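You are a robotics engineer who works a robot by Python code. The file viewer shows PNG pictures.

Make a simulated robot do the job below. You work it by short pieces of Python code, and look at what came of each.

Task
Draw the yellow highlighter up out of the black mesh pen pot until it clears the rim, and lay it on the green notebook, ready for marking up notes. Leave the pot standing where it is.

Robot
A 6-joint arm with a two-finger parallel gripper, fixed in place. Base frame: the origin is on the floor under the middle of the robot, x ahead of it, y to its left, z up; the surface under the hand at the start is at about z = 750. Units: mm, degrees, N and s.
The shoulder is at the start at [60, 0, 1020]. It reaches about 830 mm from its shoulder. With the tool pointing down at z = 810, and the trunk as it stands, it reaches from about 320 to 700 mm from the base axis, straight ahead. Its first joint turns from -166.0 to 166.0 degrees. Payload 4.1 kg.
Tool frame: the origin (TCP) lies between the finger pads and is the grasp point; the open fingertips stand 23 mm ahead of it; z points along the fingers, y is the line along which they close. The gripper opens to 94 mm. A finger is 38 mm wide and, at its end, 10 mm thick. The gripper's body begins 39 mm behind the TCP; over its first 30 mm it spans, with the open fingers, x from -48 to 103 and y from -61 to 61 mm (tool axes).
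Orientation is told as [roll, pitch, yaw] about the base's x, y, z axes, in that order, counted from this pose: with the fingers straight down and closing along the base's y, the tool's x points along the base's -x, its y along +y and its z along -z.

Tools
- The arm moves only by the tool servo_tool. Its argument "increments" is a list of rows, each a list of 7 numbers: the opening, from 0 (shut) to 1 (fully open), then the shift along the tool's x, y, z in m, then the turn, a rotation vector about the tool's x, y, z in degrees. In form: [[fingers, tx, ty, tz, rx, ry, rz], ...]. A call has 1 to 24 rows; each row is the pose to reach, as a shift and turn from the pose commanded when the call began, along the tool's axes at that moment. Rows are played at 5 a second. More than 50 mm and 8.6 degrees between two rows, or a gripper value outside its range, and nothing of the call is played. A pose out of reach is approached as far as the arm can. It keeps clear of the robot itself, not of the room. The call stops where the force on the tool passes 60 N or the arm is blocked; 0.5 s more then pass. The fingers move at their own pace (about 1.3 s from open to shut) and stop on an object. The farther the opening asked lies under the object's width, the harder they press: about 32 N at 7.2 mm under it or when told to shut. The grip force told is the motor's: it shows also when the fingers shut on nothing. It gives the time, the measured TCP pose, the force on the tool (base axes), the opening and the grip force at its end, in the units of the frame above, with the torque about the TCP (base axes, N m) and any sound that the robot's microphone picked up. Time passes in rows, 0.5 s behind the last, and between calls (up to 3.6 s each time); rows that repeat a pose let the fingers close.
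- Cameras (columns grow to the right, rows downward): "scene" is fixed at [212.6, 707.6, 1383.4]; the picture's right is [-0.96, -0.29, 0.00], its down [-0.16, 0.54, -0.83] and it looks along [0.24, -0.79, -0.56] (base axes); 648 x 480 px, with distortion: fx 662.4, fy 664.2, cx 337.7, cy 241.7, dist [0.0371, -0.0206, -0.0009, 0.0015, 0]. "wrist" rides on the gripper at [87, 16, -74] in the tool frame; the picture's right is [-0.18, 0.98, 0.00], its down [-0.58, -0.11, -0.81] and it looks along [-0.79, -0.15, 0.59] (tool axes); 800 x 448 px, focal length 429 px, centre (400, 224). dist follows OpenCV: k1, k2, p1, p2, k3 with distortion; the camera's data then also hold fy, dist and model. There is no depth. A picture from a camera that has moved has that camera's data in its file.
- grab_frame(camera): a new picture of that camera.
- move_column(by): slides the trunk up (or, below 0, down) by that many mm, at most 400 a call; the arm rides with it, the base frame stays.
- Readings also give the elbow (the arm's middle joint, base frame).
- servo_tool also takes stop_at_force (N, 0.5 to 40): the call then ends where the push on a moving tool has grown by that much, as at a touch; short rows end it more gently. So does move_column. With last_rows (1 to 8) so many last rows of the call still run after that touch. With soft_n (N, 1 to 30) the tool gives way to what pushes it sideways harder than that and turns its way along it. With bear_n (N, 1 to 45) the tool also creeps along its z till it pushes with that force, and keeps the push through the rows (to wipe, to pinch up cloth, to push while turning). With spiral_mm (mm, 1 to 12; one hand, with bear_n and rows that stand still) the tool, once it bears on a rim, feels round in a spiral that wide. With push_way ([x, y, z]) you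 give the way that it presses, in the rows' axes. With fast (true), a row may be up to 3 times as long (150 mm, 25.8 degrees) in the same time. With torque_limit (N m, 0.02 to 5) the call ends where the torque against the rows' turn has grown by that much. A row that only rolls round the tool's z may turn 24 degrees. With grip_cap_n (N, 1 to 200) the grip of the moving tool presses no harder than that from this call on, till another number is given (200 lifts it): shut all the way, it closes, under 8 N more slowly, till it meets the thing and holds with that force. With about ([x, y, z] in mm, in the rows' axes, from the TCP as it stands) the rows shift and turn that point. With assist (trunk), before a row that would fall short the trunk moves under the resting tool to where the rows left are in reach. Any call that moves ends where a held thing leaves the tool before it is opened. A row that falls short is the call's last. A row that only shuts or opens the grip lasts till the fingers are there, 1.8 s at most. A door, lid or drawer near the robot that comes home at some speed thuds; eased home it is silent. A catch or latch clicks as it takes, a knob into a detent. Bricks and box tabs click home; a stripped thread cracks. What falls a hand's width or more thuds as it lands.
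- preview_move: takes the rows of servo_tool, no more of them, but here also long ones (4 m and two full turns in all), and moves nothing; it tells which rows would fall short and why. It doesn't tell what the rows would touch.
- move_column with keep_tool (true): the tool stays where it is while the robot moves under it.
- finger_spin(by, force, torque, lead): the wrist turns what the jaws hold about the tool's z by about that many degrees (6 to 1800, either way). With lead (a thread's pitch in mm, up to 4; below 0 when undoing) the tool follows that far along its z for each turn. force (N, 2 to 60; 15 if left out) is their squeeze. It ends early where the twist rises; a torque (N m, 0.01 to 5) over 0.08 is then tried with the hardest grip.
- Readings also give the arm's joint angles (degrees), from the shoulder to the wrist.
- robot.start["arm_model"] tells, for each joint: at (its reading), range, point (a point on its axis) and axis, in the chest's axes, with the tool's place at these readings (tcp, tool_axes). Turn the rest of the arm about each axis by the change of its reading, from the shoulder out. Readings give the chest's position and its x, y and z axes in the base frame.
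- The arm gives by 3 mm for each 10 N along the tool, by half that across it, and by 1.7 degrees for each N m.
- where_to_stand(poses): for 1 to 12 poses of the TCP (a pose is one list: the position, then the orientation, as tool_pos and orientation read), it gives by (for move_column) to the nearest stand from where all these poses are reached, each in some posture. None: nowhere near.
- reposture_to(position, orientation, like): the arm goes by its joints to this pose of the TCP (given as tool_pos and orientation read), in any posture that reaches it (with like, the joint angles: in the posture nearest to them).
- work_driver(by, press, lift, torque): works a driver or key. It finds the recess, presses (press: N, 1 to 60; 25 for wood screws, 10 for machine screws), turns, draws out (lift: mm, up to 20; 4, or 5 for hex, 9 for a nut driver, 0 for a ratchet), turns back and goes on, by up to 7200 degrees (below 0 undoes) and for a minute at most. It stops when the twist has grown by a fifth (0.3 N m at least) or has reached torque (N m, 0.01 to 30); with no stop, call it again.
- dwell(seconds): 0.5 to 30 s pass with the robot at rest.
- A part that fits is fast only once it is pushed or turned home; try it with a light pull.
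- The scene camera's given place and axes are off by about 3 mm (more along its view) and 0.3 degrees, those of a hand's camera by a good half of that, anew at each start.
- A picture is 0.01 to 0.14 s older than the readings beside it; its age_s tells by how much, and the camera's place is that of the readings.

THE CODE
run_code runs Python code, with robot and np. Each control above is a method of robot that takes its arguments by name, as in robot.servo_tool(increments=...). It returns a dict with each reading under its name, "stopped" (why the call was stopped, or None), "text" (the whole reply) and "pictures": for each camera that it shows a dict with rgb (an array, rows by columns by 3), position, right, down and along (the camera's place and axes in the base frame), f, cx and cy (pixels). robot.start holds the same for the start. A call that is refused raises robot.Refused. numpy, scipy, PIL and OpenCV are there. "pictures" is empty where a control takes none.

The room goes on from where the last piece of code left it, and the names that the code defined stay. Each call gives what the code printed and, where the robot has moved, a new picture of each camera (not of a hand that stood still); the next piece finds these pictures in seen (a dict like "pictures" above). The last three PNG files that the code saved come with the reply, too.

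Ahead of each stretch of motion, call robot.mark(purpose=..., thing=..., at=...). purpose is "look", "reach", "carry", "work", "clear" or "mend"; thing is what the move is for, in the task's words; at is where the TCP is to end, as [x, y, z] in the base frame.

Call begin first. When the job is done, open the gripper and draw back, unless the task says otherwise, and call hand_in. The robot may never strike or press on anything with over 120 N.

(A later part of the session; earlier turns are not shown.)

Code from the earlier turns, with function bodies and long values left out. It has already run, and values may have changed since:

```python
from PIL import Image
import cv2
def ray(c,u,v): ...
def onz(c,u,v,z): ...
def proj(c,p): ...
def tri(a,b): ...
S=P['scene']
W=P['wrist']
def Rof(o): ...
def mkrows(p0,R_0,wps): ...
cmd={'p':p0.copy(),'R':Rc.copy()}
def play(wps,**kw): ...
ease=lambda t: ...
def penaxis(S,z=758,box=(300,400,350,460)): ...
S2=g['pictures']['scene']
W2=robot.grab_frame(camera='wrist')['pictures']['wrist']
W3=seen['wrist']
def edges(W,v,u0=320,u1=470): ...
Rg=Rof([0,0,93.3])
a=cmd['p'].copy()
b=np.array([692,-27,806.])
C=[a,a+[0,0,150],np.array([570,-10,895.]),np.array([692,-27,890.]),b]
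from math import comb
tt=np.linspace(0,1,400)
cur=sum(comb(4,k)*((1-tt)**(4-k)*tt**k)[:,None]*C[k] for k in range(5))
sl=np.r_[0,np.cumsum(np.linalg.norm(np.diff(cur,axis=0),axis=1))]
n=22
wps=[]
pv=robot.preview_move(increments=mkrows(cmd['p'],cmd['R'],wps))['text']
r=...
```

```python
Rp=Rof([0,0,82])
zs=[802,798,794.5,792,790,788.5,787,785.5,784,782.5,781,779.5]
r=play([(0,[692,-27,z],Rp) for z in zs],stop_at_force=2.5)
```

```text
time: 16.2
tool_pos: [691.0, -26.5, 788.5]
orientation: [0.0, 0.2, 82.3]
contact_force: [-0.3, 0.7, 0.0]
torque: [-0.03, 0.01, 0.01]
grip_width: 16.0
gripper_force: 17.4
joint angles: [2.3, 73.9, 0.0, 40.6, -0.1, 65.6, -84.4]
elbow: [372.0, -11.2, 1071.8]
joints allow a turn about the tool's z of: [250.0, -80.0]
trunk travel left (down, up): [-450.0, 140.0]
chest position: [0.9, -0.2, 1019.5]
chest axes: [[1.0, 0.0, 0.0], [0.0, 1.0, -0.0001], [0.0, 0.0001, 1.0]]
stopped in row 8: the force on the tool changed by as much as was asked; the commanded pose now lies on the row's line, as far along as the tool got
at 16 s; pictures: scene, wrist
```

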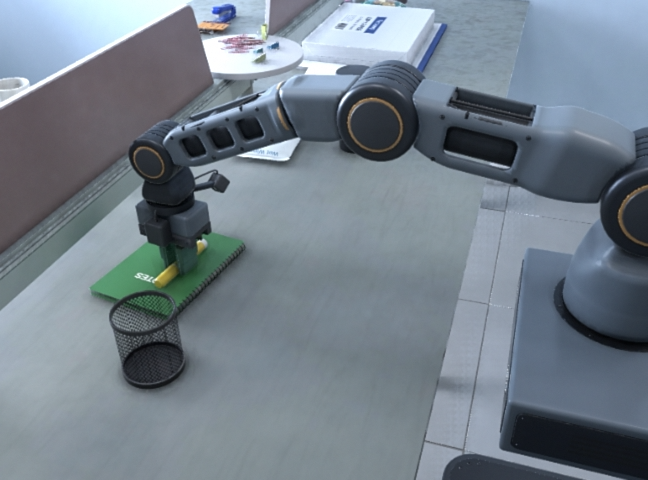

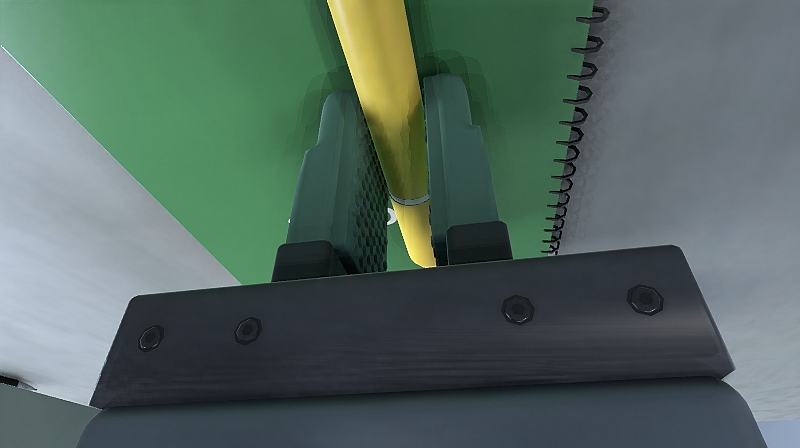

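```python
W5=seen['wrist']
def gedge(W,v,u0,u1):
    rgb=W['rgb'].astype(float);g=rgb[v,u0:u1,1]-(rgb[v,u0:u1,0]+rgb[v,u0:u1,2])/2
    return u0+np.where(g>15)[0][0]-.5
pts=[(gedge(W5,v,0,300),v) for v in (60,120,180,240)]
print(pts)
for z in (756,759,762,765):
    q=np.array([onz(W5,u,v,z) for u,v in pts]);k=np.polyfit(q[:,1],q[:,0],1)
    e=np.array([onz(W,u,v,z) for u,v in [(400,215),(285,218.5)]])
    s_=np.array([onz(S,u,v,z) for u,v in [(90.3,288),(173,221.5)]])
    print(z,'now',np.polyval(k,0).round(1),'wrist0',np.polyval(np.polyfit(e[:,1],e[:,0],1),0).round(1),'scene',np.polyval(np.polyfit(s_[:,1],s_[:,0],1),0).round(1))
print('corner top/bottom',tri(ray(W,402,118.5),ray(W5,*proj(W5,onz(W,402,118.5,762))))[0], [proj(W,[*onz(W,402,118.5,762)[:2],z]).round(1) for z in (762,750)])
Image.fromarray(seen['scene']['rgb']).crop((80,200,260,340)).resize((1260,980),Image.BICUBIC).save('a.png')
```

```text
[(np.float64(15.5), 60), (np.float64(75.5), 120), (np.float64(135.5), 180), (np.float64(195.5), 240)]
756 now 795.5 wrist0 792.8 scene 793.8
759 now 792.2 wrist0 788.9 scene 790.5
762 now 788.9 wrist0 784.9 scene 787.3
765 now 785.6 wrist0 781.0 scene 784.0
corner top/bottom [650.53157604  83.36247039 761.99120447] [array([401.9, 118.5]), array([401.9, 110. ])]
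at 16 s; pictures: a.png
```

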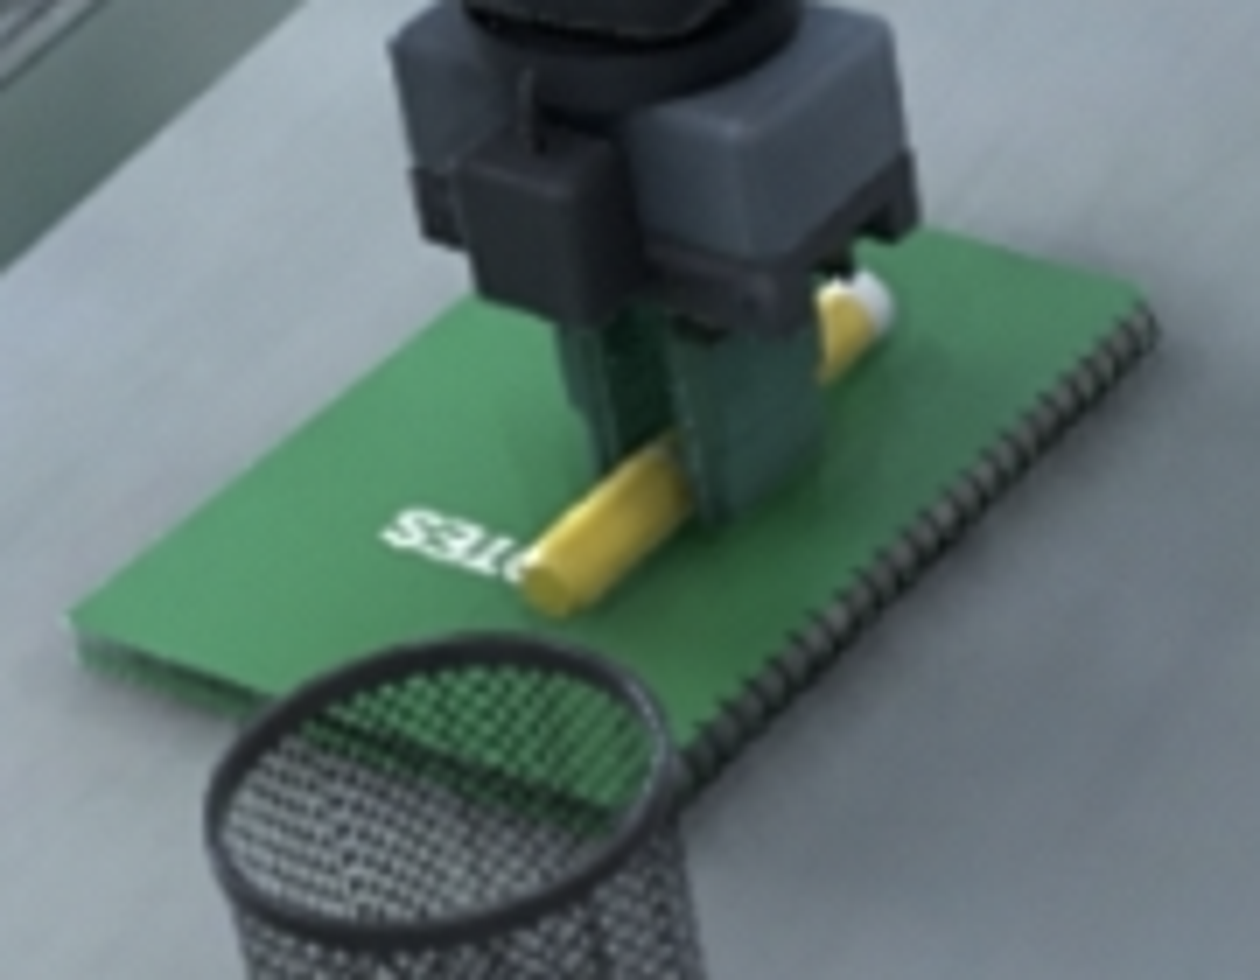

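```python
a=cmd['p'].copy();Rq=cmd['R'].copy();b=np.array([635,-27,905.])
robot.mark(purpose='clear',thing='yellow highlighter',at=b.tolist())
wps=[(0.22,a,Rq),(0.32,a,Rq),(0.45,a,Rq)]
n=11
for i in range(1,n+1):
    s=ease(i/n);p=a.copy();p[2]=a[2]+(b[2]-a[2])*s
    h=max(0,(s-0.25)/0.75)**1.6;p[:2]=a[:2]+(b[:2]-a[:2])*h
    wps.append((0.5+0.5*s,p,Rq))
pv=robot.preview_move(increments=mkrows(cmd['p'],cmd['R'],wps))['text'];print(pv)
if pv.startswith('every'): r=play(wps)
```

```text
every row is in reach
time: 20.1
tool_pos: [634.6, -26.2, 904.2]
orientation: [0.2, -0.1, 82.3]
contact_force: [0.0, -0.1, -0.3]
torque: [-0.01, -0.02, 0.03]
grip_width: 93.1
gripper_force: 0.2
joint angles: [2.6, 48.7, 0.0, 67.8, 0.1, 63.6, -84.8]
elbow: [315.3, -12.2, 1196.7]
joints allow a turn about the tool's z of: [250.0, -80.0]
trunk travel left (down, up): [-450.0, 140.0]
chest position: [0.8, -0.2, 1019.5]
chest axes: [[1.0, 0.0, 0.0001], [0.0, 1.0, -0.0001], [-0.0001, 0.0001, 1.0]]
at 20 s; pictures: scene, wrist
```

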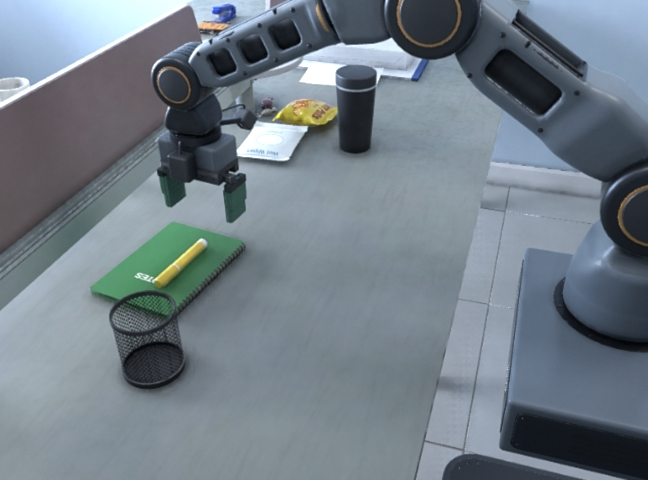

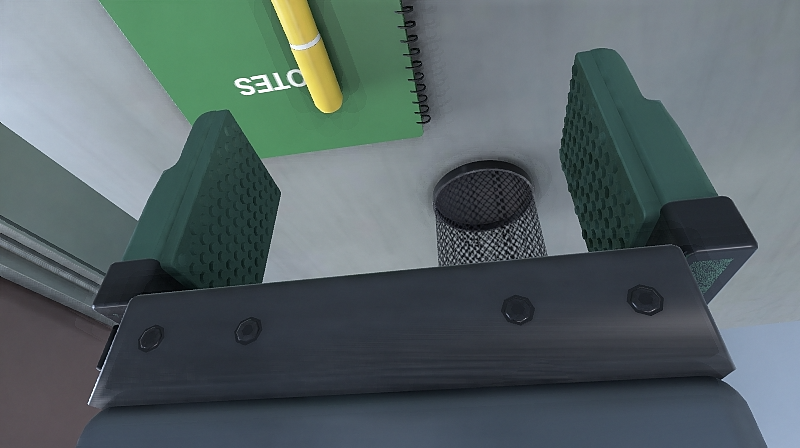

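```python
Sa=seen['scene']
robot.dwell(seconds=2)
Sb=robot.grab_frame(camera='scene')['pictures']['scene']
def cen(S):
    x=S['rgb'].astype(float);m=((x[...,0]-x[...,2])>50)[220:310,120:240];v,u=np.where(m)
    return onz(S,u.mean()+120,v.mean()+220,770).round(1)
print(cen(Sa),cen(Sb))
def sh(box):
    u0,v0,u1,v1=box
    f=lambda S:cv2.cvtColor(S['rgb'][v0:v1,u0:u1],cv2.COLOR_RGB2GRAY).astype(np.float32)
    return np.round(cv2.phaseCorrelate(f(S),f(Sb))[0],2)
print('pot shift px',sh((100,300,196,396)),'notebook corner shift px',sh((80,255,130,305)))
Image.fromarray(Sb['rgb']).crop((70,200,270,410)).resize((1000,1050),Image.BICUBIC).save('a.png')
```

```text
[692.9 -20.  770. ] [692.9 -20.1 770. ]
pot shift px [0.02 0.05] notebook corner shift px [-0.03 -0.01]
at 22 s; pictures: scene, wrist, a.png
```

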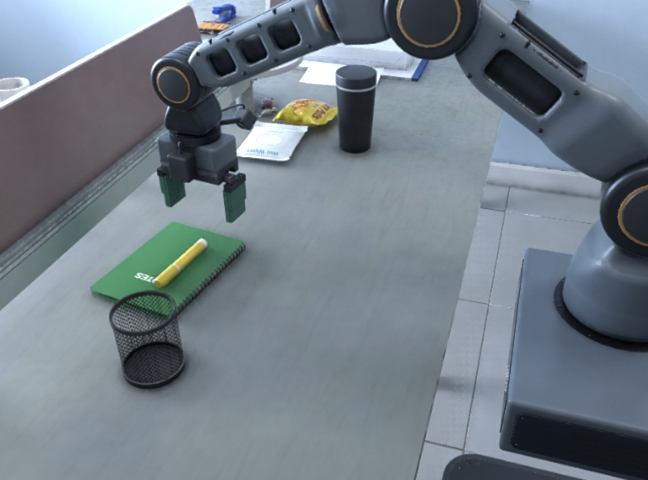

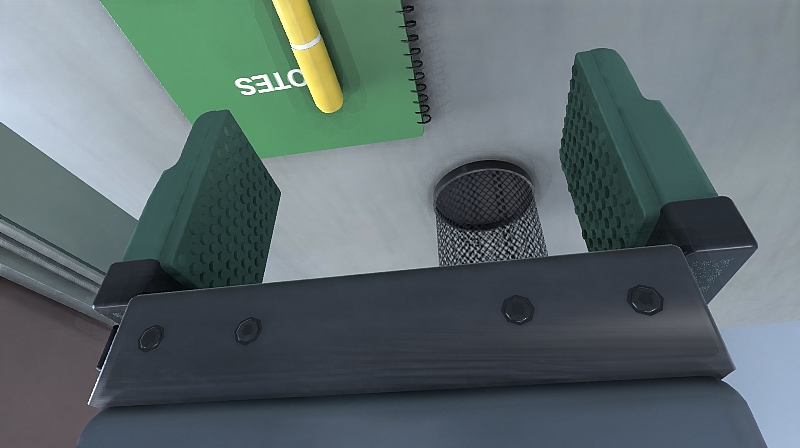

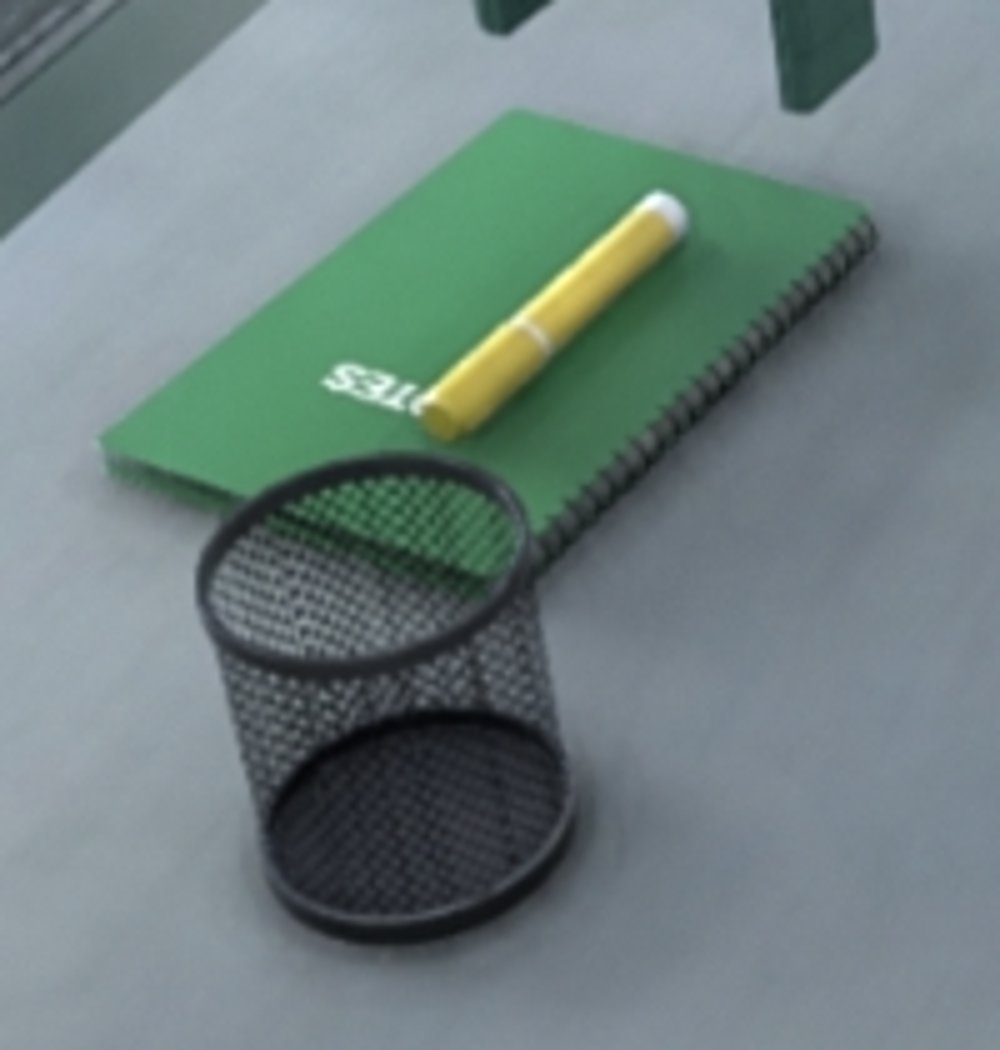

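Request:
hand_in()

```text
Handed in.
```

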